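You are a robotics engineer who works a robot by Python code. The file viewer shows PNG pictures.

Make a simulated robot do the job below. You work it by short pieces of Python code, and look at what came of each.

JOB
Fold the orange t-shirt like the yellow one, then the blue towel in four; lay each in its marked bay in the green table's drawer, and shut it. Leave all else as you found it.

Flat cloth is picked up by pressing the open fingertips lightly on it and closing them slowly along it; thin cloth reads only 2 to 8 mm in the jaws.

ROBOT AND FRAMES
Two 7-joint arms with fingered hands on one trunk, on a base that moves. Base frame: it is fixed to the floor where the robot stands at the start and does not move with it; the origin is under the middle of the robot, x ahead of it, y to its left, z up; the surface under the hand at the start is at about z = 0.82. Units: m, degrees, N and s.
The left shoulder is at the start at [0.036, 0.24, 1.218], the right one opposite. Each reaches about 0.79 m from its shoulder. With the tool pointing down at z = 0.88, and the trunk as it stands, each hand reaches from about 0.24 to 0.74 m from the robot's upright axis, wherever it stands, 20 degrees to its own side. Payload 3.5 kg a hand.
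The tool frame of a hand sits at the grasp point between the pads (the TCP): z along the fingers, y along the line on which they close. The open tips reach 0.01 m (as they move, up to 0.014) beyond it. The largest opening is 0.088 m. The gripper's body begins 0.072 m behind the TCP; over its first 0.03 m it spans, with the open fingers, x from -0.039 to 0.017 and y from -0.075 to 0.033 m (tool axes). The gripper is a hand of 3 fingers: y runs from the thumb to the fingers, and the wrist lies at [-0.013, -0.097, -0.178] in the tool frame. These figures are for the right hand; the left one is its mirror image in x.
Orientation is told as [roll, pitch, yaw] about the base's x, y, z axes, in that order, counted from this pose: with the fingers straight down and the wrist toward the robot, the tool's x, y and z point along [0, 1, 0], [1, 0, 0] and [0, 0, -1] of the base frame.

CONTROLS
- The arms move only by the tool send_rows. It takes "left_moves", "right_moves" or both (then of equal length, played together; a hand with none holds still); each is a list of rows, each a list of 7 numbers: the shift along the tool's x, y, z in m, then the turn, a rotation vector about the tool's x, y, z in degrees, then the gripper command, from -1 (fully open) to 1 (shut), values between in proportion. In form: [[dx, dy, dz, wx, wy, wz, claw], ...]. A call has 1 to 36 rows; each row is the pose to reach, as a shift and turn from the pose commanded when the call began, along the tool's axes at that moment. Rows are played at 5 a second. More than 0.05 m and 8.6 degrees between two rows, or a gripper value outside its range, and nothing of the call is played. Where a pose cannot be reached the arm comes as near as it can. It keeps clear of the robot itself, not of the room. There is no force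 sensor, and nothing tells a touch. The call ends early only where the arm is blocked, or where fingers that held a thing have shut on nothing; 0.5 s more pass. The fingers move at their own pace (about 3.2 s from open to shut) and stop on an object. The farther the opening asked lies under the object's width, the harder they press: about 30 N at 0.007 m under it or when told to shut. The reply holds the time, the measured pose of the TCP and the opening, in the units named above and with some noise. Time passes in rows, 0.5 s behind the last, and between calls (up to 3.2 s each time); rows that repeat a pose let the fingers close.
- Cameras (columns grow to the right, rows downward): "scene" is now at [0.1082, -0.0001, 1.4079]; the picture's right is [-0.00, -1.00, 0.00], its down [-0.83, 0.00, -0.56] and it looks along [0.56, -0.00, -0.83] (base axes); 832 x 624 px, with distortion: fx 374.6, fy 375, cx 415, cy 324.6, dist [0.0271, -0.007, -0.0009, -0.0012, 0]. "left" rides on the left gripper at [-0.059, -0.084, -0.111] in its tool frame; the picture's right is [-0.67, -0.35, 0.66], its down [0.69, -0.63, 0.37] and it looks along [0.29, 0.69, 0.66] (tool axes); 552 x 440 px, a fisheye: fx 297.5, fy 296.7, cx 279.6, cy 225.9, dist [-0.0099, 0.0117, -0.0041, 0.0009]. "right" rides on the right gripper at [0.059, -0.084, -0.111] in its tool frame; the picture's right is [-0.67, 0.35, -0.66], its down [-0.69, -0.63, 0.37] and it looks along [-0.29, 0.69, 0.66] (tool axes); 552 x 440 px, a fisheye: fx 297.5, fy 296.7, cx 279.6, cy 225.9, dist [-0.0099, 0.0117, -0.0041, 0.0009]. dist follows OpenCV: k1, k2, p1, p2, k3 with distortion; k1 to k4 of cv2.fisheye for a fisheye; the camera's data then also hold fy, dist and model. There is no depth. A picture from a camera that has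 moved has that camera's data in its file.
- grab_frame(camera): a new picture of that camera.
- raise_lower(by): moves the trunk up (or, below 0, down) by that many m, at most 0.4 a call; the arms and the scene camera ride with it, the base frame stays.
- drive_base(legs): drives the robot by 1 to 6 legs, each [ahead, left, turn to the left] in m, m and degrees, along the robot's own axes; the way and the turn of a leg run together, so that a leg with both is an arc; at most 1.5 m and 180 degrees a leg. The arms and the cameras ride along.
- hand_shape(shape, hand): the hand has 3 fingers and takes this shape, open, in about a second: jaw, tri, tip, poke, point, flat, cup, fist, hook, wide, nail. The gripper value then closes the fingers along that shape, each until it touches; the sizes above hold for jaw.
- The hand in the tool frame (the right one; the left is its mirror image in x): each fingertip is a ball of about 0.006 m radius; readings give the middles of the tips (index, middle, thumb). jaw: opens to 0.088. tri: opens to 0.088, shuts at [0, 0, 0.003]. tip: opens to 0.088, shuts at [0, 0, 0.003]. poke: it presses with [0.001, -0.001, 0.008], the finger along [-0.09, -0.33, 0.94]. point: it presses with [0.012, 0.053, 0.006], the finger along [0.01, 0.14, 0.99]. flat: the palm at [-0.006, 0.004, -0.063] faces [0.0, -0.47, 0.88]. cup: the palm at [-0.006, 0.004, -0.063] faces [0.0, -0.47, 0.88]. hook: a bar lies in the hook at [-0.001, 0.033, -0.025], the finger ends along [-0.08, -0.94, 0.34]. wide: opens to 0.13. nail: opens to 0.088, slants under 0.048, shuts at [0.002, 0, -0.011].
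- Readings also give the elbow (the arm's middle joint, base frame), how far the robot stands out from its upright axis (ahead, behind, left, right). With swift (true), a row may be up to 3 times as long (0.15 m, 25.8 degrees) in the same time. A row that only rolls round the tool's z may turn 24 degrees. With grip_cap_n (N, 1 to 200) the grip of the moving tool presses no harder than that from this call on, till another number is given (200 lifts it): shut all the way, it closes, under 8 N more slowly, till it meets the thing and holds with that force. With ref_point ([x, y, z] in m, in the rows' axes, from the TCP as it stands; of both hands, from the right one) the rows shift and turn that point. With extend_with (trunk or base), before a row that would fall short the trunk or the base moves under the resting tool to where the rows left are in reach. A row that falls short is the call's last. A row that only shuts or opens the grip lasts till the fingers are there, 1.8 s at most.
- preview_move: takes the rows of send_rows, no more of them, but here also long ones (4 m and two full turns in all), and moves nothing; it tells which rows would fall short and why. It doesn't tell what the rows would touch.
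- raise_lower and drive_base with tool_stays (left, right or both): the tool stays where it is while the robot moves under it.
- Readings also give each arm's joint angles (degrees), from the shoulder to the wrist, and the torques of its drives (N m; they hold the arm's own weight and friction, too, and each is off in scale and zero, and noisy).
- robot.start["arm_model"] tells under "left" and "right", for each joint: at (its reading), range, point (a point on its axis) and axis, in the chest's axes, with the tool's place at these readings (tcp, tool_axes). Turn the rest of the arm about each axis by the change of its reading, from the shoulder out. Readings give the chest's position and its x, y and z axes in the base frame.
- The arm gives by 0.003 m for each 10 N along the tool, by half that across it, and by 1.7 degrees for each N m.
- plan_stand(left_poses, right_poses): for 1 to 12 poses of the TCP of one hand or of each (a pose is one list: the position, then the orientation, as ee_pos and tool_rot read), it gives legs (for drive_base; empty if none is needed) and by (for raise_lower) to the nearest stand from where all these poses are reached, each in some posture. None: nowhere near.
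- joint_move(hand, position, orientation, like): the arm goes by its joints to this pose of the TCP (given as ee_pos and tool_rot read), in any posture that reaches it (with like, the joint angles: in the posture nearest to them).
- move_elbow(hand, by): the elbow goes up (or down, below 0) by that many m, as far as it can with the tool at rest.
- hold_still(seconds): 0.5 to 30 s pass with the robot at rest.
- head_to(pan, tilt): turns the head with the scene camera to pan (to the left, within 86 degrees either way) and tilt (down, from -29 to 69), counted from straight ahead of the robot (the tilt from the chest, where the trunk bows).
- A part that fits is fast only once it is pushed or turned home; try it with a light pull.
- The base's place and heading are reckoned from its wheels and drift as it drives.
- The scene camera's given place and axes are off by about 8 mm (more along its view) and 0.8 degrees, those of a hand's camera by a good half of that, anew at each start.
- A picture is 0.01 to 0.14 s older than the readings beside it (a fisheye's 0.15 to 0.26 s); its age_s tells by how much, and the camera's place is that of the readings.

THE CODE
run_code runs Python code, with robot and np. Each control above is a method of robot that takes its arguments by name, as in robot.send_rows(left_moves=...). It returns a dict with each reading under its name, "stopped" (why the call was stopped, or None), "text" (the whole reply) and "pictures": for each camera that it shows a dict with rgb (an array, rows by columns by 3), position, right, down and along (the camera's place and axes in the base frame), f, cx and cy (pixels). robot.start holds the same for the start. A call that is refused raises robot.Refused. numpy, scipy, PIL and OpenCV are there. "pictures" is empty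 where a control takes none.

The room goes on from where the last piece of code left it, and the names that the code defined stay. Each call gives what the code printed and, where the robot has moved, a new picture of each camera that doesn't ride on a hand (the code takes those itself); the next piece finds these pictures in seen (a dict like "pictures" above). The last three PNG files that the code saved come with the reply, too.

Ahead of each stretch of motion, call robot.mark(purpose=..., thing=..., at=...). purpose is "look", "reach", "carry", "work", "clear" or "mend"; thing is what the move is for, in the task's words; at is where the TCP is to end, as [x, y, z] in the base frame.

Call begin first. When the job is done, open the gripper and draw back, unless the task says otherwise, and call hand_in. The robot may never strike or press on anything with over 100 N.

Request:
begin()

```text
The code runs in /workdir/runs/start0.
time_s: 0.0
left_ee_pos: [0.3825, 0.2134, 0.9752]
left_tool_rot: [0.0, 0.1, -0.1]
left_grip_width: 0.0876
left_shape: jaw
left_fingertips: [[-0.0051, 0.0487, 0.0014], [0.009, 0.0509, 0.003], [-0.0007, -0.0498, 0.0012]]
left_joint angles: [14.2, -9.6, 5.1, 139.8, 48.0, -144.1, 48.2]
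left_joint torques: [5.59, -1.26, -0.77, 3.65, 0.0, 0.14, 0.0]
left_elbow: [0.11, 0.188, 0.929]
right_ee_pos: [0.4414, -0.1142, 0.9499]
right_tool_rot: [0.0, 0.1, -0.2]
right_grip_width: 0.0876
right_shape: jaw
right_fingertips: [[0.0053, 0.0496, 0.0017], [-0.0095, 0.05, 0.0028], [-0.0002, -0.0499, 0.001]]
right_joint angles: [20.3, -6.0, -12.8, 121.5, 31.8, -127.6, 57.9]
right_joint torques: [6.01, -1.37, -0.14, 4.84, -0.09, 0.13, 0.0]
right_elbow: [0.14, -0.194, 0.9371]
trunk travel left (down, up): [-0.295, 0.16]
robot x, y, heading: [0.0013, -0.0011, -0.3]
stands out: [0.5, 0.23, 0.31, 0.3]
chest position: [-0.0071, 0.0002, 1.2191]
chest axes: [[0.9975, 0.0, -0.0709], [0.0, 1.0, -0.0002], [0.0709, 0.0002, 0.9975]]
head pan, tilt: [-0.3, 52.0]
at 0 s; pictures: scene
```

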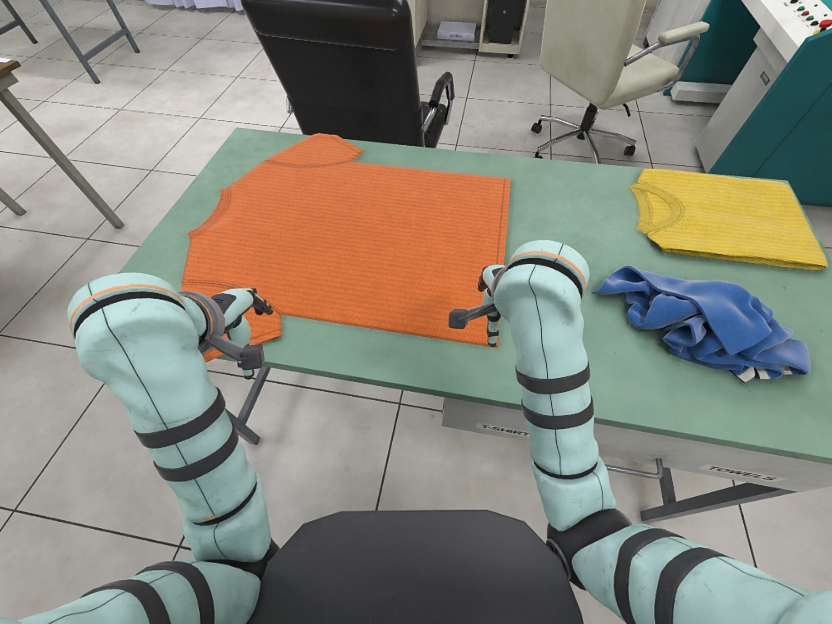

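```python
import numpy as np, cv2, os
from PIL import Image
print(robot.start.keys())
p=robot.start['pictures']['scene']
print({k:v for k,v in p.items() if k!='rgb'})
print(robot.start['arm_model'])
print(robot.start['text'])
Image.fromarray(p['rgb']).resize((1664,1248),Image.LANCZOS).save('s0.png')
print(os.getcwd(), os.listdir('.'))
print([m for m in dir(robot) if not m.startswith('_')])
```

```text
dict_keys(['stopped', 'text', 'time_s', 'left_ee_pos', 'left_tool_rot', 'left_grip_width', 'left_shape', 'left_fingertips', 'left_joint angles', 'left_joint torques', 'left_elbow', 'right_ee_pos', 'right_tool_rot', 'right_grip_width', 'right_shape', 'right_fingertips', 'right_joint angles', 'right_joint torques', 'right_elbow', 'trunk travel left (down, up)', 'robot x, y, heading', 'stands out', 'chest position', 'chest axes', 'head pan, tilt', 'pictures', 'arm_model'])
{'position': array([ 1.0820e-01, -1.0000e-04,  1.4079e+00]), 'right': array([-4.8e-03, -1.0e+00,  5.0e-04]), 'down': array([-0.83  ,  0.0037, -0.5578]), 'along': array([ 0.5578, -0.0031, -0.83  ]), 'f': 374.6, 'cx': 415.0, 'cy': 324.6, 'fy': 375.0, 'dist': array([ 0.0271, -0.007 , -0.0009, -0.0012,  0.    ]), 'model': 'radial', 'age_s': 0.022}
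{'left': {'at': [14.24, -9.61, 5.1, 139.77, 48.03, -144.13, 48.17], 'range': [[-66.0, 170.0], [-23.0, 147.0], [-147.0, 147.0], [2.0, 144.0], [-164.0, 164.0], [-164.0, 164.0], [-172.0, 172.0]], 'point': [[0.0379, 0.1728, 0.0011], [0.0428, 0.24, 0.0017], [0.0628, 0.2242, -0.085], [0.1375, 0.1878, -0.2808], [0.2053, 0.1979, -0.2137], [0.2949, 0.2257, -0.0434], [0.331, 0.2257, -0.0849]], 'axis': [[0.0005, -0.9553, -0.2957], [0.9689, -0.0727, 0.2365], [-0.2211, 0.1749, 0.9594], [-0.0245, -0.9845, 0.1738], [-0.4609, -0.1431, -0.8758], [-0.8159, -0.5762, -0.0475], [-0.657, 0.0001, 0.7539]], 'slides': [False, False, False, False, False, False, False], 'tcp': [0.4042, 0.2131, -0.2139], 'tool_axes': [[0.0014, 1.0, 0.0011], [0.9975, -0.0015, 0.0711], [0.0711, 0.001, -0.9975]]}, 'right': {'at': [20.34, -6.02, -12.84, 121.55, 31.84, -127.61, 57.91], 'range': [[-66.0, 170.0], [-23.0, 147.0], [-147.0, 147.0], [2.0, 144.0], [-164.0, 164.0], [-164.0, 164.0], [-172.0, 172.0]], 'point': [[0.0379, -0.1732, 0.0011], [0.0448, -0.2403, 0.0022], [0.0738, -0.2292, -0.0826], [0.167, -0.1943, -0.2707], [0.2417, -0.1674, -0.2169], [0.3554, -0.1269, -0.0645], [0.3915, -0.127, -0.1059]], 'axis': [[-0.0005, -0.9554, 0.2953], [-0.9371, -0.1027, -0.3337], [0.3211, 0.1219, -0.9392], [0.342, -0.9397, -0.0051], [0.5846, 0.2086, 0.784], [0.8801, -0.4631, 0.1049], [0.657, -0.0022, -0.7539]], 'slides': [False, False, False, False, False, False, False], 'tcp': [0.4647, -0.1145, -0.235], 'tool_axes': [[0.0034, 1.0, 0.0001], [0.9975, -0.0034, 0.071], [0.071, -0.0002, -0.9975]]}}
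time_s: 0.0
left_ee_pos: [0.3825, 0.2134, 0.9752]
left_tool_rot: [0.0, 0.1, -0.1]
left_grip_width: 0.0876
left_shape: jaw
left_fingertips: [[-0.0051, 0.0487, 0.0014], [0.009, 0.0509, 0.003], [-0.0007, -0.0498, 0.0012]]
left_joint angles: [14.2, -9.6, 5.1, 139.8, 48.0, -144.1, 48.2]
left_joint torques: [5.59, -1.26, -0.77, 3.65, 0.0, 0.14, 0.0]
left_elbow: [0.11, 0.188, 0.929]
right_ee_pos: [0.4414, -0.1142, 0.9499]
right_tool_rot: [0.0, 0.1, -0.2]
right_grip_width: 0.0876
right_shape: jaw
right_fingertips: [[0.0053, 0.0496, 0.0017], [-0.0095, 0.05, 0.0028], [-0.0002, -0.0499, 0.001]]
right_joint angles: [20.3, -6.0, -12.8, 121.5, 31.8, -127.6, 57.9]
right_joint torques: [6.01, -1.37, -0.14, 4.84, -0.09, 0.13, 0.0]
right_elbow: [0.14, -0.194, 0.9371]
trunk travel left (down, up): [-0.295, 0.16]
robot x, y, heading: [0.0013, -0.0011, -0.3]
stands out: [0.5, 0.23, 0.31, 0.3]
chest position: [-0.0071, 0.0002, 1.2191]
chest axes: [[0.9975, 0.0, -0.0709], [0.0, 1.0, -0.0002], [0.0709, 0.0002, 0.9975]]
head pan, tilt: [-0.3, 52.0]
/workdir/runs/start0 ['now.json', '.link', 's0.png', '.new', '.mark', '.shown', 'printed.txt', 'pics']
['Refused', 'start']
at 0 s; pictures: s0.png
```

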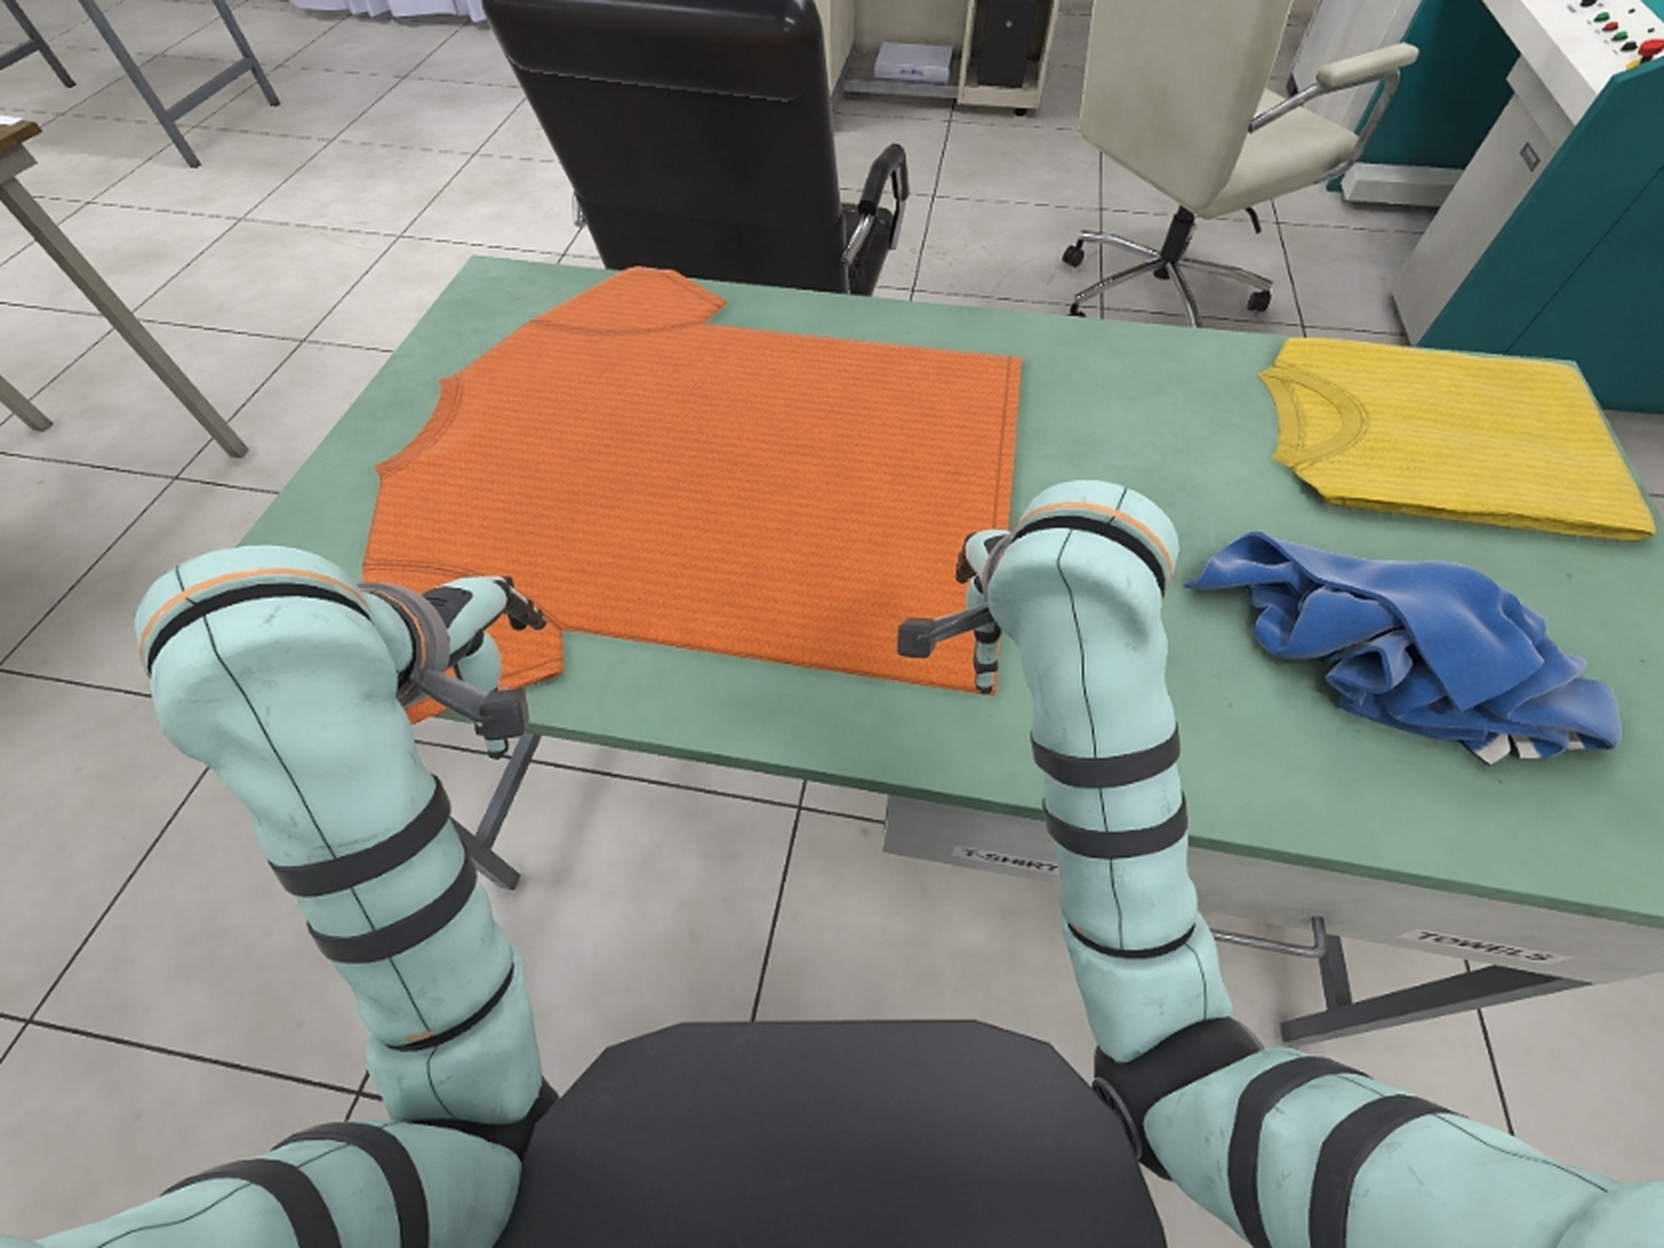

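```python
from scipy.spatial.transform import Rotation as Rot
from PIL import ImageDraw
def camR(p): return np.array([p['right'],p['down'],p['along']],float)
def Kmat(p): return np.array([[p['f'],0,p['cx']],[0,p.get('fy',p['f']),p['cy']],[0,0,1.]])
def proj(p,P):
    P=np.atleast_2d(np.array(P,float)); c=(P-np.array(p['position']))@camR(p).T
    d=np.array(p['dist'],float)
    if p['model']=='radial':
        x=c[:,0]/c[:,2]; y=c[:,1]/c[:,2]; r2=x*x+y*y
        r2c=np.minimum(r2,3.0)
        k=1+d[0]*r2c+d[1]*r2c**2+d[4]*r2c**3
        xd=x*k+2*d[2]*x*y+d[3]*(r2+2*x*x); yd=y*k+d[2]*(r2+2*y*y)+2*d[3]*x*y
        bad=c[:,2]<=0.01
        xd[bad]=1e3; yd[bad]=1e3
    else:
        r=np.hypot(c[:,0],c[:,1]); th=np.arctan2(r,c[:,2])
        td=th*(1+d[0]*th**2+d[1]*th**4+d[2]*th**6+d[3]*th**8)
        xd=c[:,0]/np.maximum(r,1e-9)*td; yd=c[:,1]/np.maximum(r,1e-9)*td
    return np.stack([p['f']*xd+p['cx'],p.get('fy',p['f'])*yd+p['cy']],1)
def rays(p,uv):
    uv=np.atleast_2d(np.array(uv,float)).reshape(-1,1,2); d=np.array(p['dist'],float)
    if p['model']=='radial':
        n=cv2.undistortPointsIter(uv,Kmat(p),d,None,None,(3,50,1e-9)).reshape(-1,2)
        v=np.c_[n,np.ones(len(n))]
    else:
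        xy=(uv.reshape(-1,2)-[p['cx'],p['cy']])/[p['f'],p.get('fy',p['f'])]
        td=np.hypot(*xy.T); th=td.copy()
        for _ in range(30): th=td/(1+d[0]*th**2+d[1]*th**4+d[2]*th**6+d[3]*th**8)
        v=np.c_[xy/np.maximum(td,1e-9)[:,None]*np.sin(th)[:,None],np.cos(th)]
    v=v@camR(p); return v/np.linalg.norm(v,axis=1)[:,None]
def onz(p,uv,z):
    v=rays(p,uv); o=np.array(p['position']); t=(z-o[2])/v[:,2]; return o+v*t[:,None]
def tri(ps,uvs):
    A=np.zeros((3,3)); b=np.zeros(3); L=[]
    for p,uv in zip(ps,uvs):
        v=rays(p,uv)[0]; M=np.eye(3)-np.outer(v,v); A+=M; b+=M@np.array(p['position']); L.append((M,np.array(p['position'])))
    X=np.linalg.solve(A,b); return X,[float(np.linalg.norm(M@(X-o))) for M,o in L]
def topdown(p,z,xr,yr,s=1000,name=None,grid=0.05,marks=None):
    H=int((xr[1]-xr[0])*s); W=int((yr[1]-yr[0])*s)
    X,Y=np.meshgrid(xr[1]-np.arange(H)/s,yr[1]-np.arange(W)/s,indexing='ij')
    uv=proj(p,np.c_[X.ravel(),Y.ravel(),np.full(X.size,z)]).astype(np.float32).reshape(H,W,2)
    im=cv2.remap(p['rgb'],uv[...,0],uv[...,1],cv2.INTER_CUBIC)
    if name:
        I=Image.fromarray(im); D=ImageDraw.Draw(I,'RGBA')
        if grid:
            for x in np.arange(np.ceil(xr[0]/grid)*grid,xr[1],grid):
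                r=(xr[1]-x)*s; D.line([(0,r),(W,r)],fill=(255,255,255,60)); D.text((2,r),'%.2f'%x,fill=(255,255,0,255))
            for y in np.arange(np.ceil(yr[0]/grid)*grid,yr[1],grid):
                c=(yr[1]-y)*s; D.line([(c,0),(c,H)],fill=(255,255,255,60)); D.text((c+2,2),'%.2f'%y,fill=(255,255,0,255))
        if marks is not None:
            for m in marks:
                r=(xr[1]-m[0])*s; c=(yr[1]-m[1])*s; D.ellipse([c-3,r-3,c+3,r+3],outline=(0,0,255,255),width=2)
        I.save(name)
    return im
def crop(p,box,k,name):
    rgb=p['rgb'] if isinstance(p,dict) else p
    I=Image.fromarray(rgb).crop(box); I=I.resize((int(I.width*k),int(I.height*k)),Image.LANCZOS); I.save(name)
def grab(c):
    r=robot.grab_frame(camera=c); return r['pictures'][c]
P0=p
topdown(P0,0.82,(0.1,1.2),(-1.2,0.7),900,'td0.png')
L0=grab('left'); R0=grab('right')
Image.fromarray(np.hstack([L0['rgb'],R0['rgb']])).resize((1656,660),Image.LANCZOS).save('h0.png')
crop(P0,(600,140,832,400),5,'c0.png')
print({k:v for k,v in L0.items() if k!='rgb'})
```

```text
{'position': array([0.2973, 0.1546, 1.0865]), 'right': array([-0.3525, -0.6679, -0.6555]), 'down': array([-0.6282,  0.688 , -0.3634]), 'along': array([ 0.6937,  0.2836, -0.6621]), 'f': 297.5, 'cx': 279.6, 'cy': 225.9, 'fy': 296.7, 'dist': array([-0.0099,  0.0117, -0.0041,  0.0009]), 'model': 'fisheye', 'age_s': 0.226}
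at 0 s; pictures: td0.png, h0.png, c0.png
```

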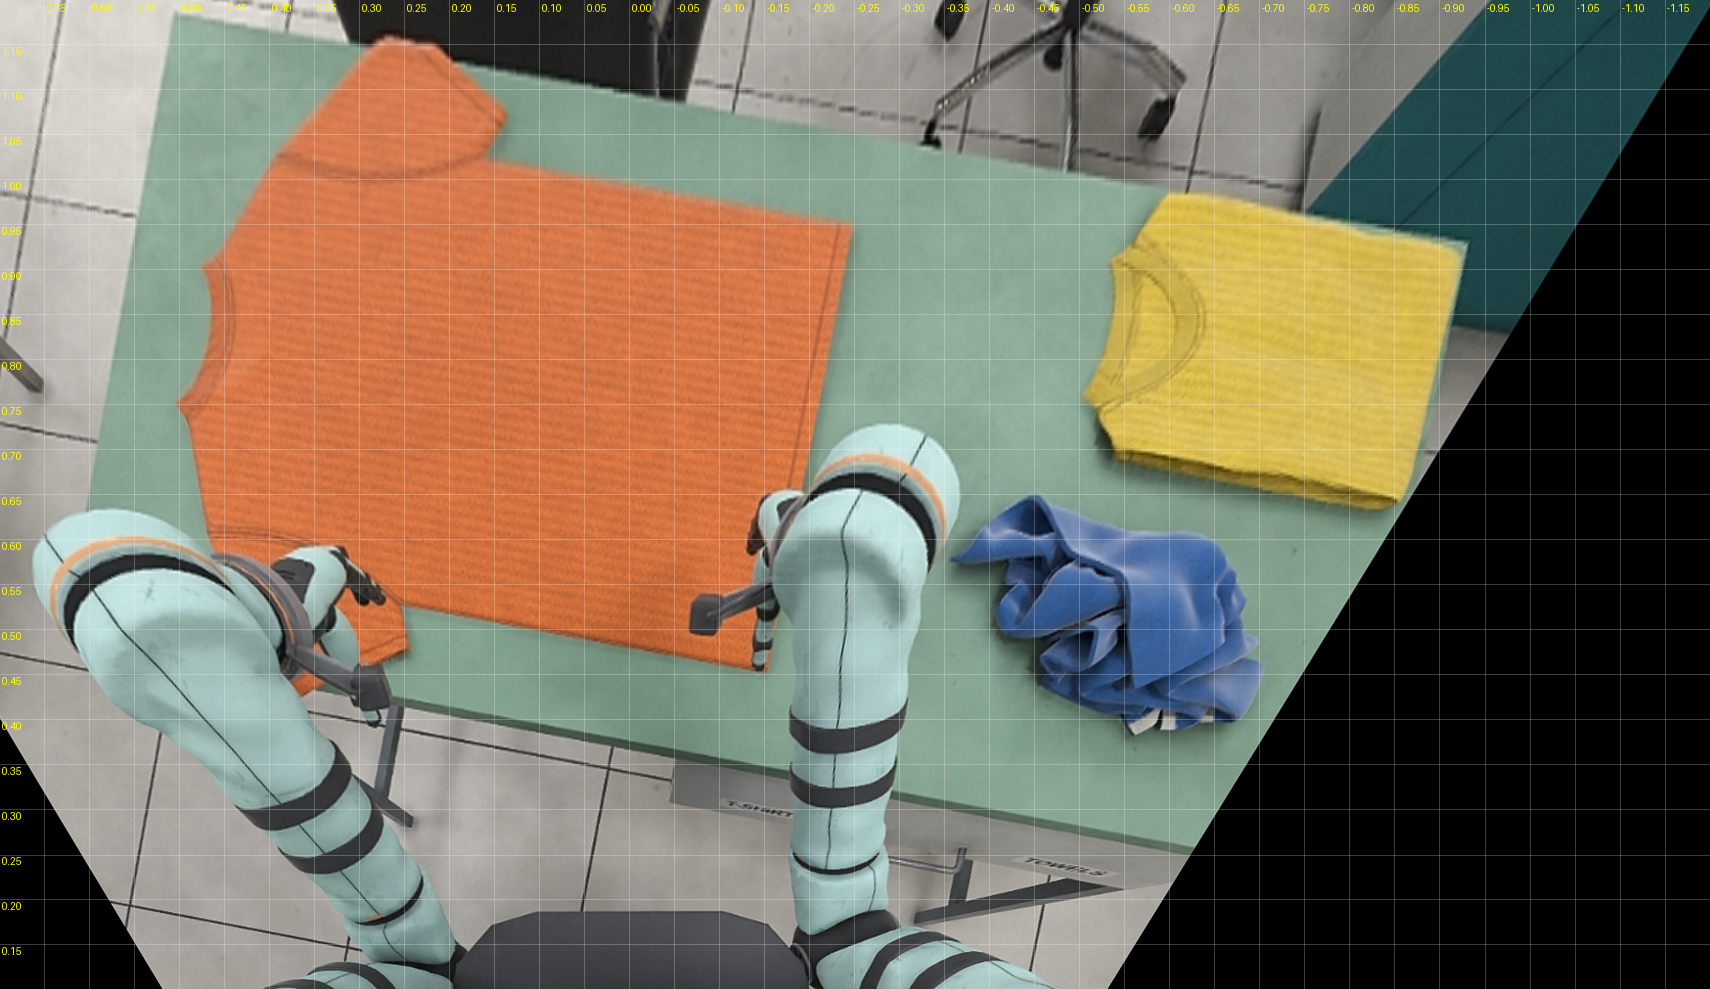

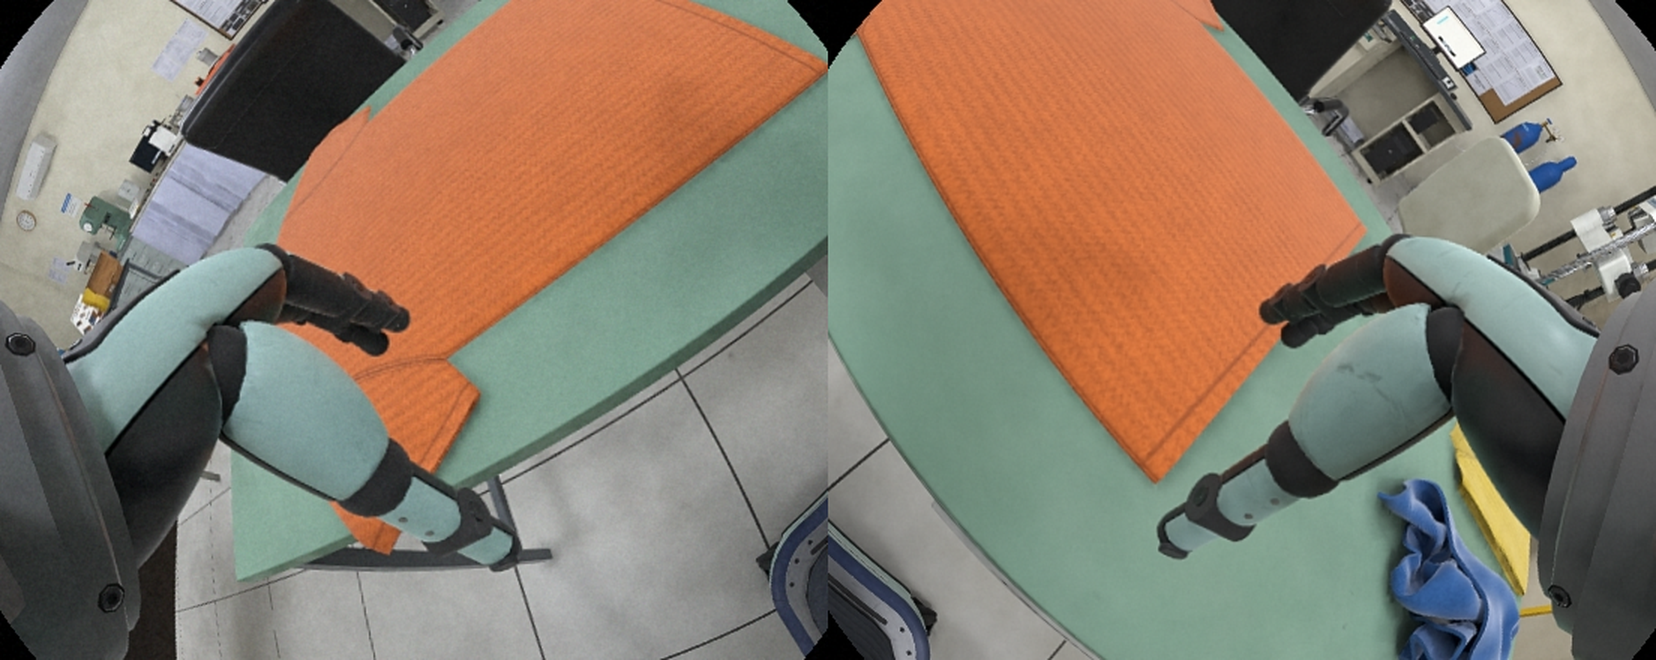

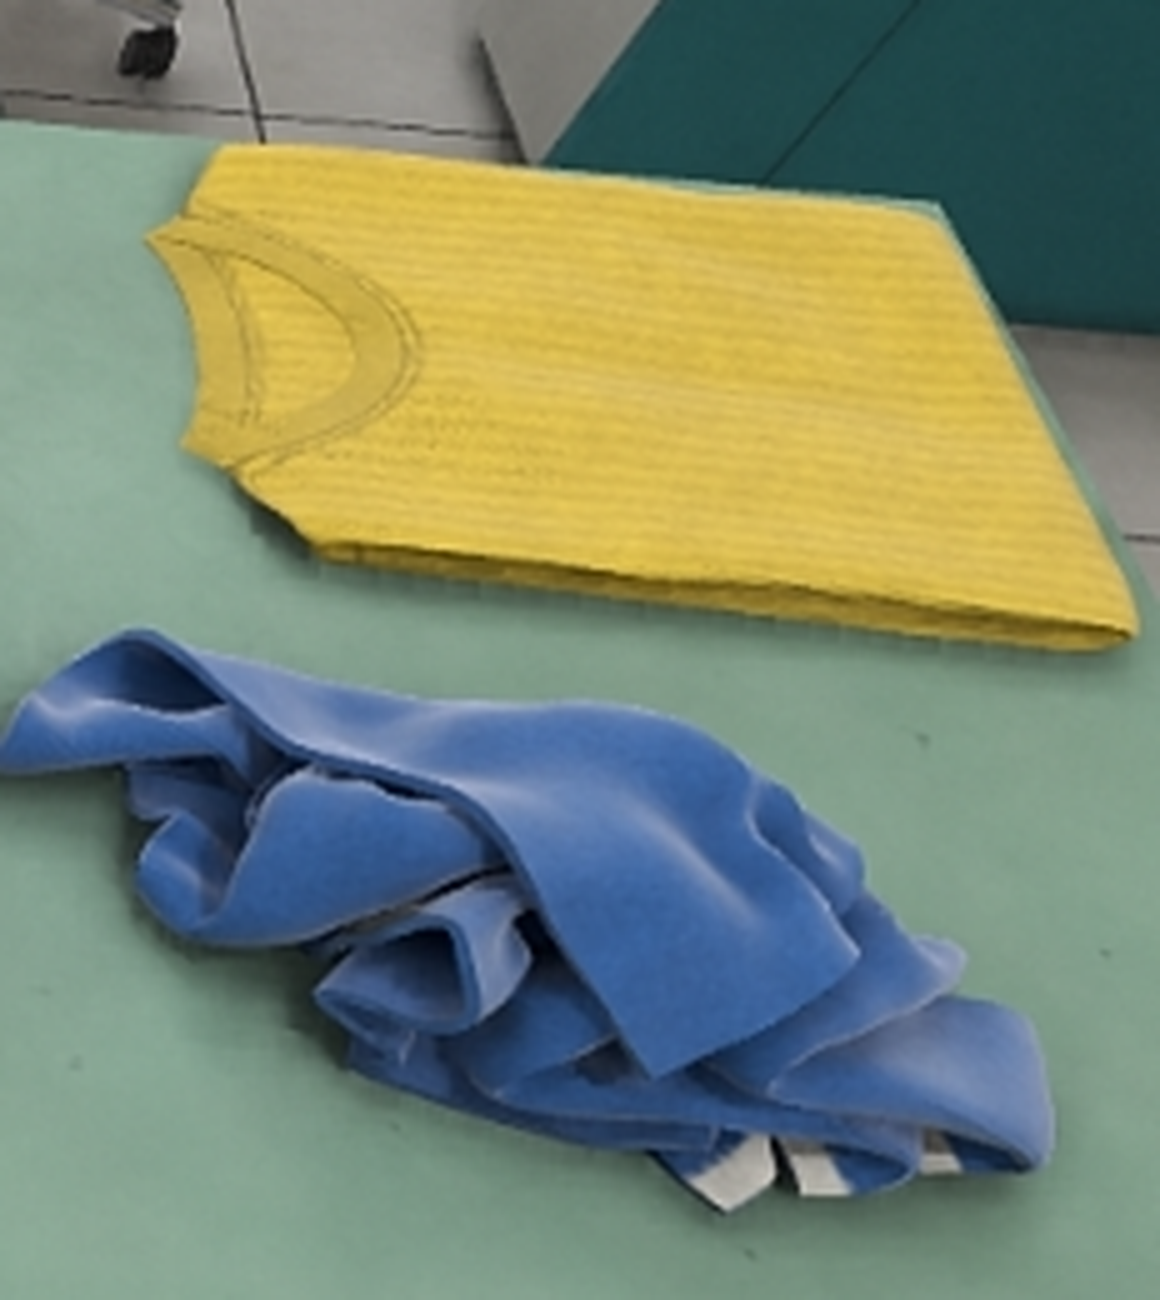

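```python
crop(P0,(440,290,560,380),10,'a.png')
crop(R0,(160,260,280,350),10,'b.png')
crop(L0,(260,200,380,290),10,'c.png')
for xx in (0.8,0.9,1.0,1.1):
  for pit in (0,-20,-35):
    try:
        r=robot.plan_stand(left_poses=[[xx,0.27,0.83,0,pit,-10]],right_poses=[[xx-0.15,-0.22,0.83,0,pit,-10]])
        print(xx,pit,r['text'])
    except Exception as e: print(e)
```

```text
0.8 0 legs: [[0.15, 0.0, 0.0]]
by: -0.2
0.8 -20 legs: [[0.075, 0.0, 0.0]]
by: -0.2
0.8 -35 legs: [[0.075, 0.0, 0.0]]
by: -0.2
0.9 0 legs: [[0.3, 0.15, 0.0]]
by: -0.1
0.9 -20 legs: [[0.15, 0.0, 0.0], [0.0, 0.0, -15.0]]
by: -0.2
0.9 -35 legs: [[0.15, 0.0, 0.0]]
by: -0.2
1.0 0 legs: [[0.225, 0.15, 0.0], [0.0, 0.0, -15.0]]
by: -0.2
1.0 -20 legs: [[0.225, 0.15, 0.0], [0.0, 0.0, -15.0]]
by: -0.2
1.0 -35 legs: [[0.225, 0.15, 0.0], [0.0, 0.0, -15.0]]
by: -0.2
1.1 0 legs: [[1.2, -0.15, 0.0], [0.0, 0.0, -15.0]]
by: -0.2
1.1 -20 legs: [[0.225, 0.15, 0.0], [0.0, 0.0, -15.0]]
by: -0.2
1.1 -35 legs: [[0.225, 0.15, 0.0], [0.0, 0.0, -15.0]]
by: -0.2
at 0 s; pictures: scene, a.png, b.png, c.png
```

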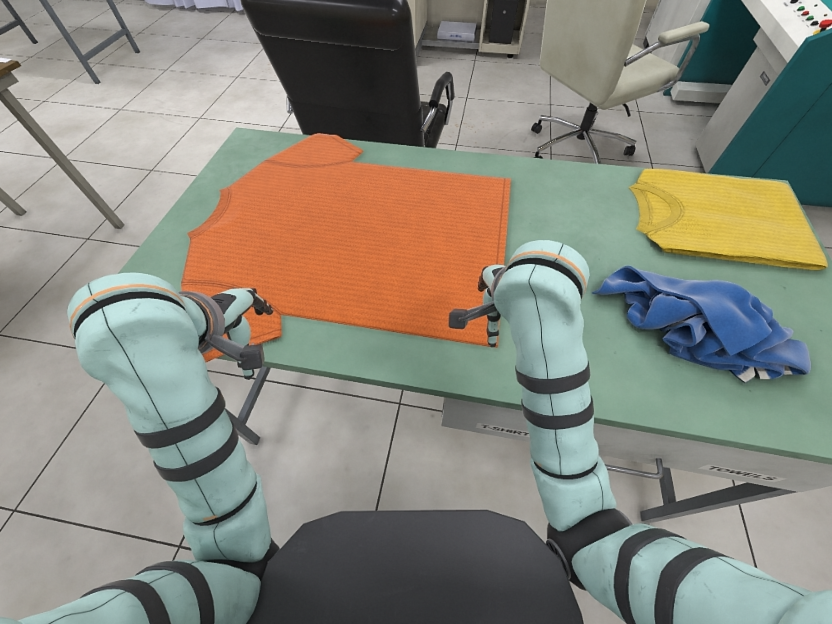

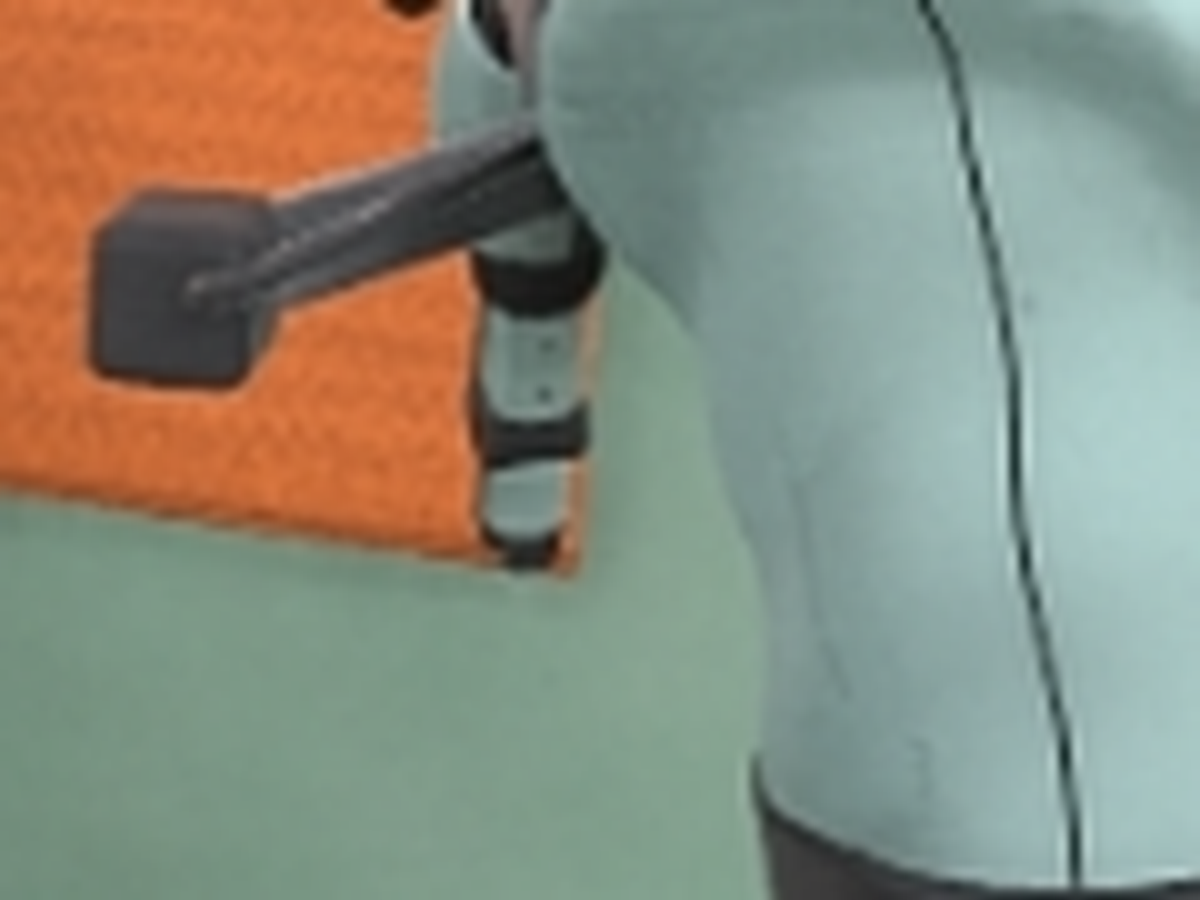

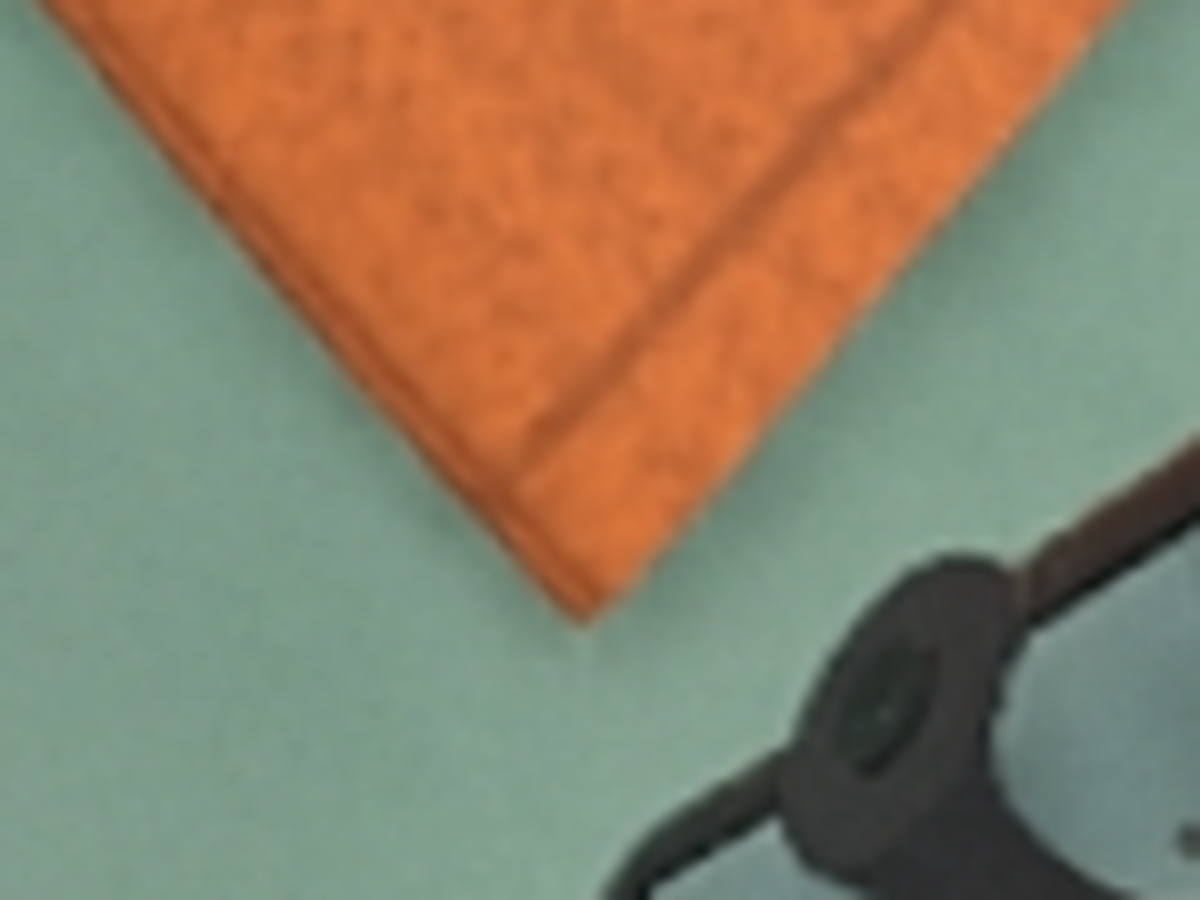

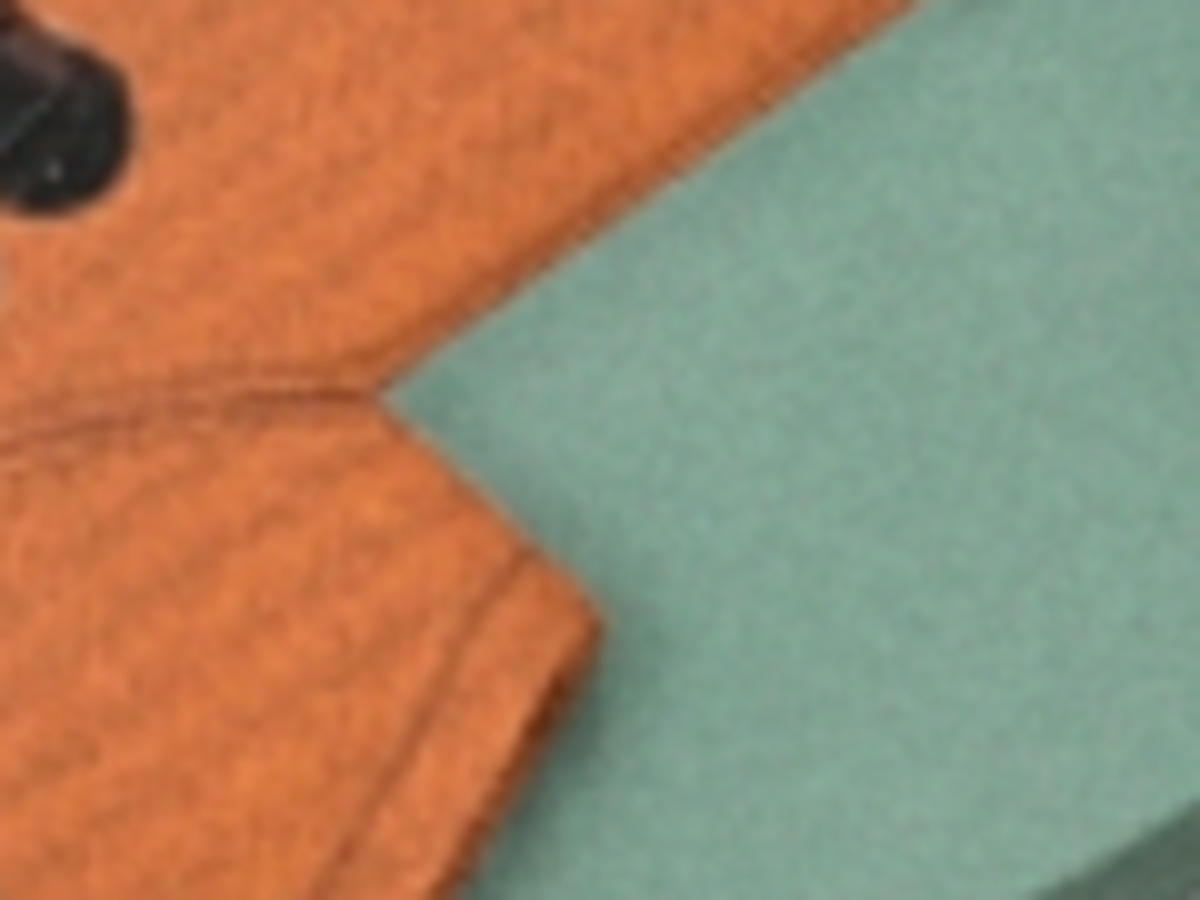

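```python
print(tri([P0,R0],[(440+57.8-.5,290+57.5-.5),(160+58.5-.5,260+62.5-.5)]))
print(tri([P0,R0,L0],[(440+57.8-.5,290+57.5-.5),(160+58.5-.5,260+62.5-.5),(550,45)]))
crop(P0,(240,280,320,360),12,'a.png')
crop(L0,(492,0,552,80),12,'b.png')
# check scene camera against known hand points
def Rtool(rot):
    R0_=np.array([[0,1,0],[1,0,0],[0,0,-1.]]).T
    return Rot.from_euler('xyz',rot,degrees=True).as_matrix()@R0_
S=robot.start
for h in ('left','right'):
    R=Rtool(S[h+'_tool_rot']); T=np.array(S[h+'_ee_pos'])
    print(h,proj(P0,[T+R@np.array(t) for t in S[h+'_fingertips']]))
    print(h,proj(L0 if h=='left' else R0,[T+R@np.array(t) for t in S[h+'_fingertips']]))
```

```text
(array([ 0.46294327, -0.15662221,  0.80771837]), [0.00240018607098721, 0.002400186070987189])
(array([ 0.45738282, -0.1527337 ,  0.82018941]), [0.003421531628173062, 0.0020285046289112763, 0.0014118734808399435])
left [[268.43555735 307.01178817]
 [259.23296331 306.45358712]
 [248.32452759 368.47018461]]
left [[264.84644777 215.78943997]
 [251.06512872 230.03828526]
 [332.23601217 363.66995553]]
right [[482.29142883 285.71442455]
 [491.47123004 285.95019067]
 [493.20142763 338.79490271]]
right [[292.92155085 212.14306704]
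 [307.23530181 228.68081343]
 [227.00803237 362.15547708]]
at 0 s; pictures: a.png, b.png
```

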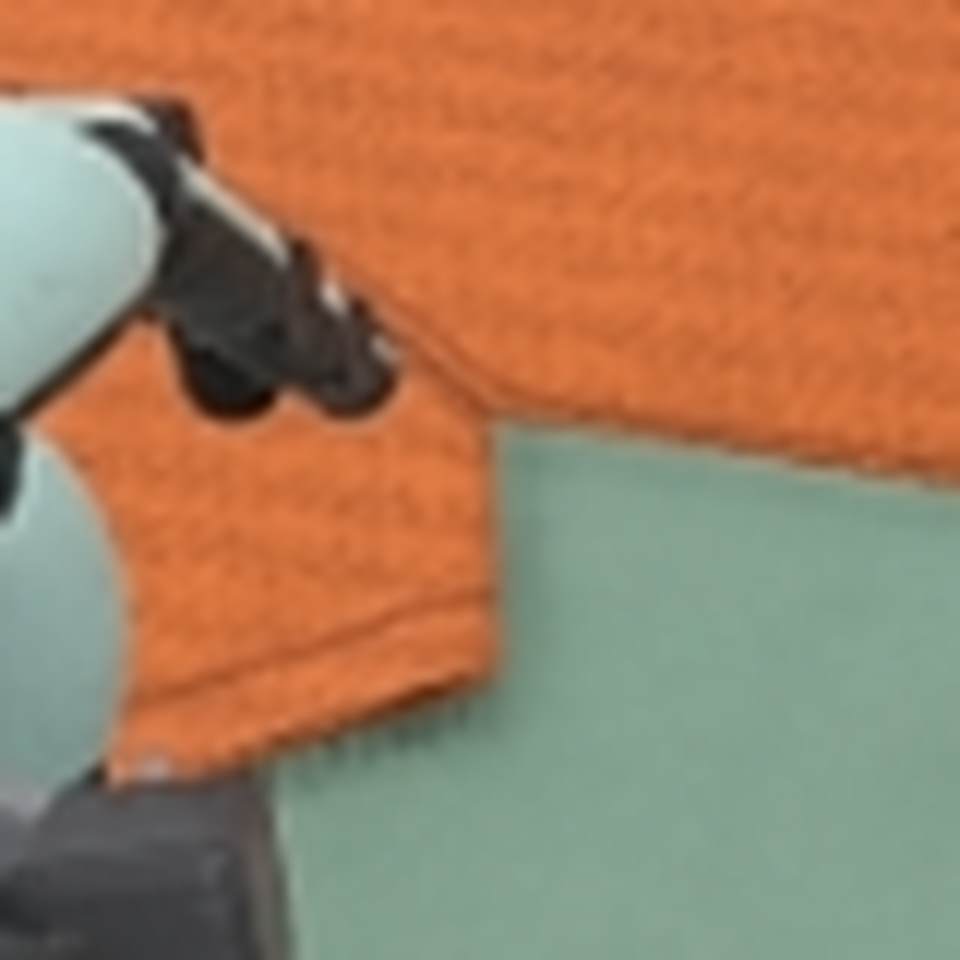

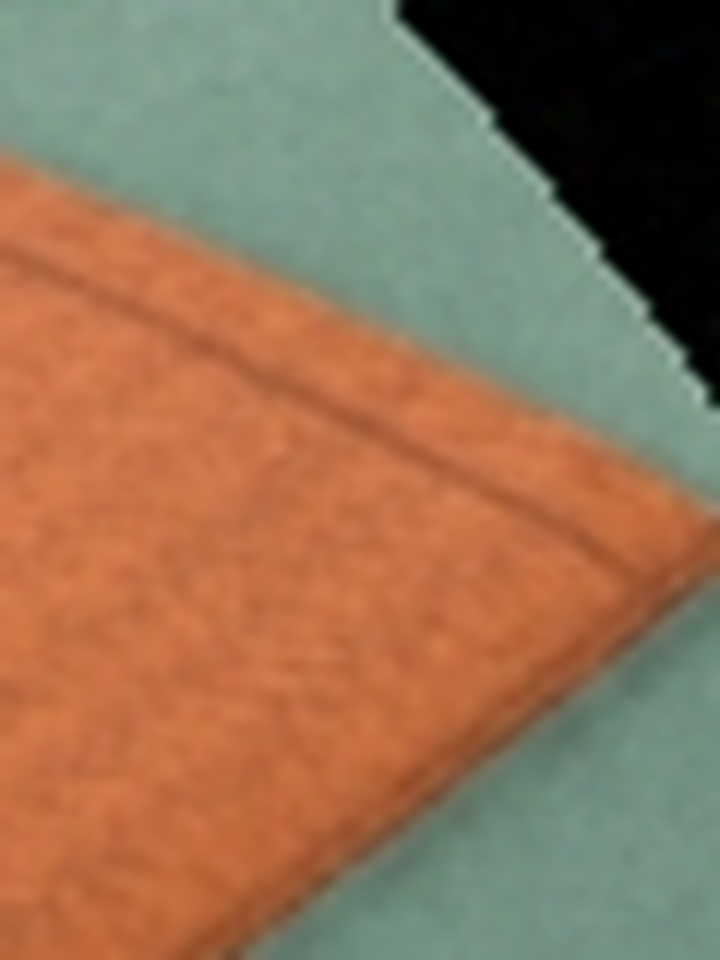

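```python
def sheet(items,name,half=15,k=12,cols=5):
    # items: (pic,(u,v),label); marks the given pixel, ticks each 5 px
    n=len(items); rows=(n+cols-1)//cols; w=(2*half+1)*k
    S_=Image.new('RGB',(cols*(w+4),rows*(w+4)))
    for i,(p,uv,lab) in enumerate(items):
        u,v=int(round(uv[0])),int(round(uv[1]))
        I=Image.fromarray(p['rgb']).crop((u-half,v-half,u+half+1,v+half+1)).resize((w,w),Image.BICUBIC)
        D=ImageDraw.Draw(I)
        cx=(uv[0]-(u-half)+.5)*k; cy=(uv[1]-(v-half)+.5)*k
        D.line([(cx-8,cy),(cx+8,cy)],fill=(0,255,255)); D.line([(cx,cy-8),(cx,cy+8)],fill=(0,255,255))
        D.text((3,3),'%s %.1f %.1f'%(lab,uv[0],uv[1]),fill=(255,255,255))
        S_.paste(I,((i%cols)*(w+4),(i//cols)*(w+4)))
    S_.save(name)
it=[(P0,(497.3,347),'hemN'),(R0,(218,322),'hemN'),(P0,(510,178.5),'hemF'),(R0,(358,153),'hemF'),(P0,(280.7,314.3),'pitN'),
(L0,(297.8,239.3),'pitN'),(P0,(281,336.3),'slvN'),(L0,(320,262),'slvN'),(R0,(20,22),'pitN'),(P0,(362.5,151),'slvF'),
(R0,(264,21),'slvF'),(L0,(247,71),'slvF'),(L0,(263.3,212),'idx'),(L0,(250.7,228),'mid'),(L0,(333,365),'th'),
(R0,(297,208),'idx'),(R0,(310,223),'mid'),(R0,(229,360),'th'),(P0,(248,372),'thL'),(P0,(492,343),'thR')]
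sheet(it,'a.png',half=15,k=10)
```

```text
at 0 s; pictures: a.png
```

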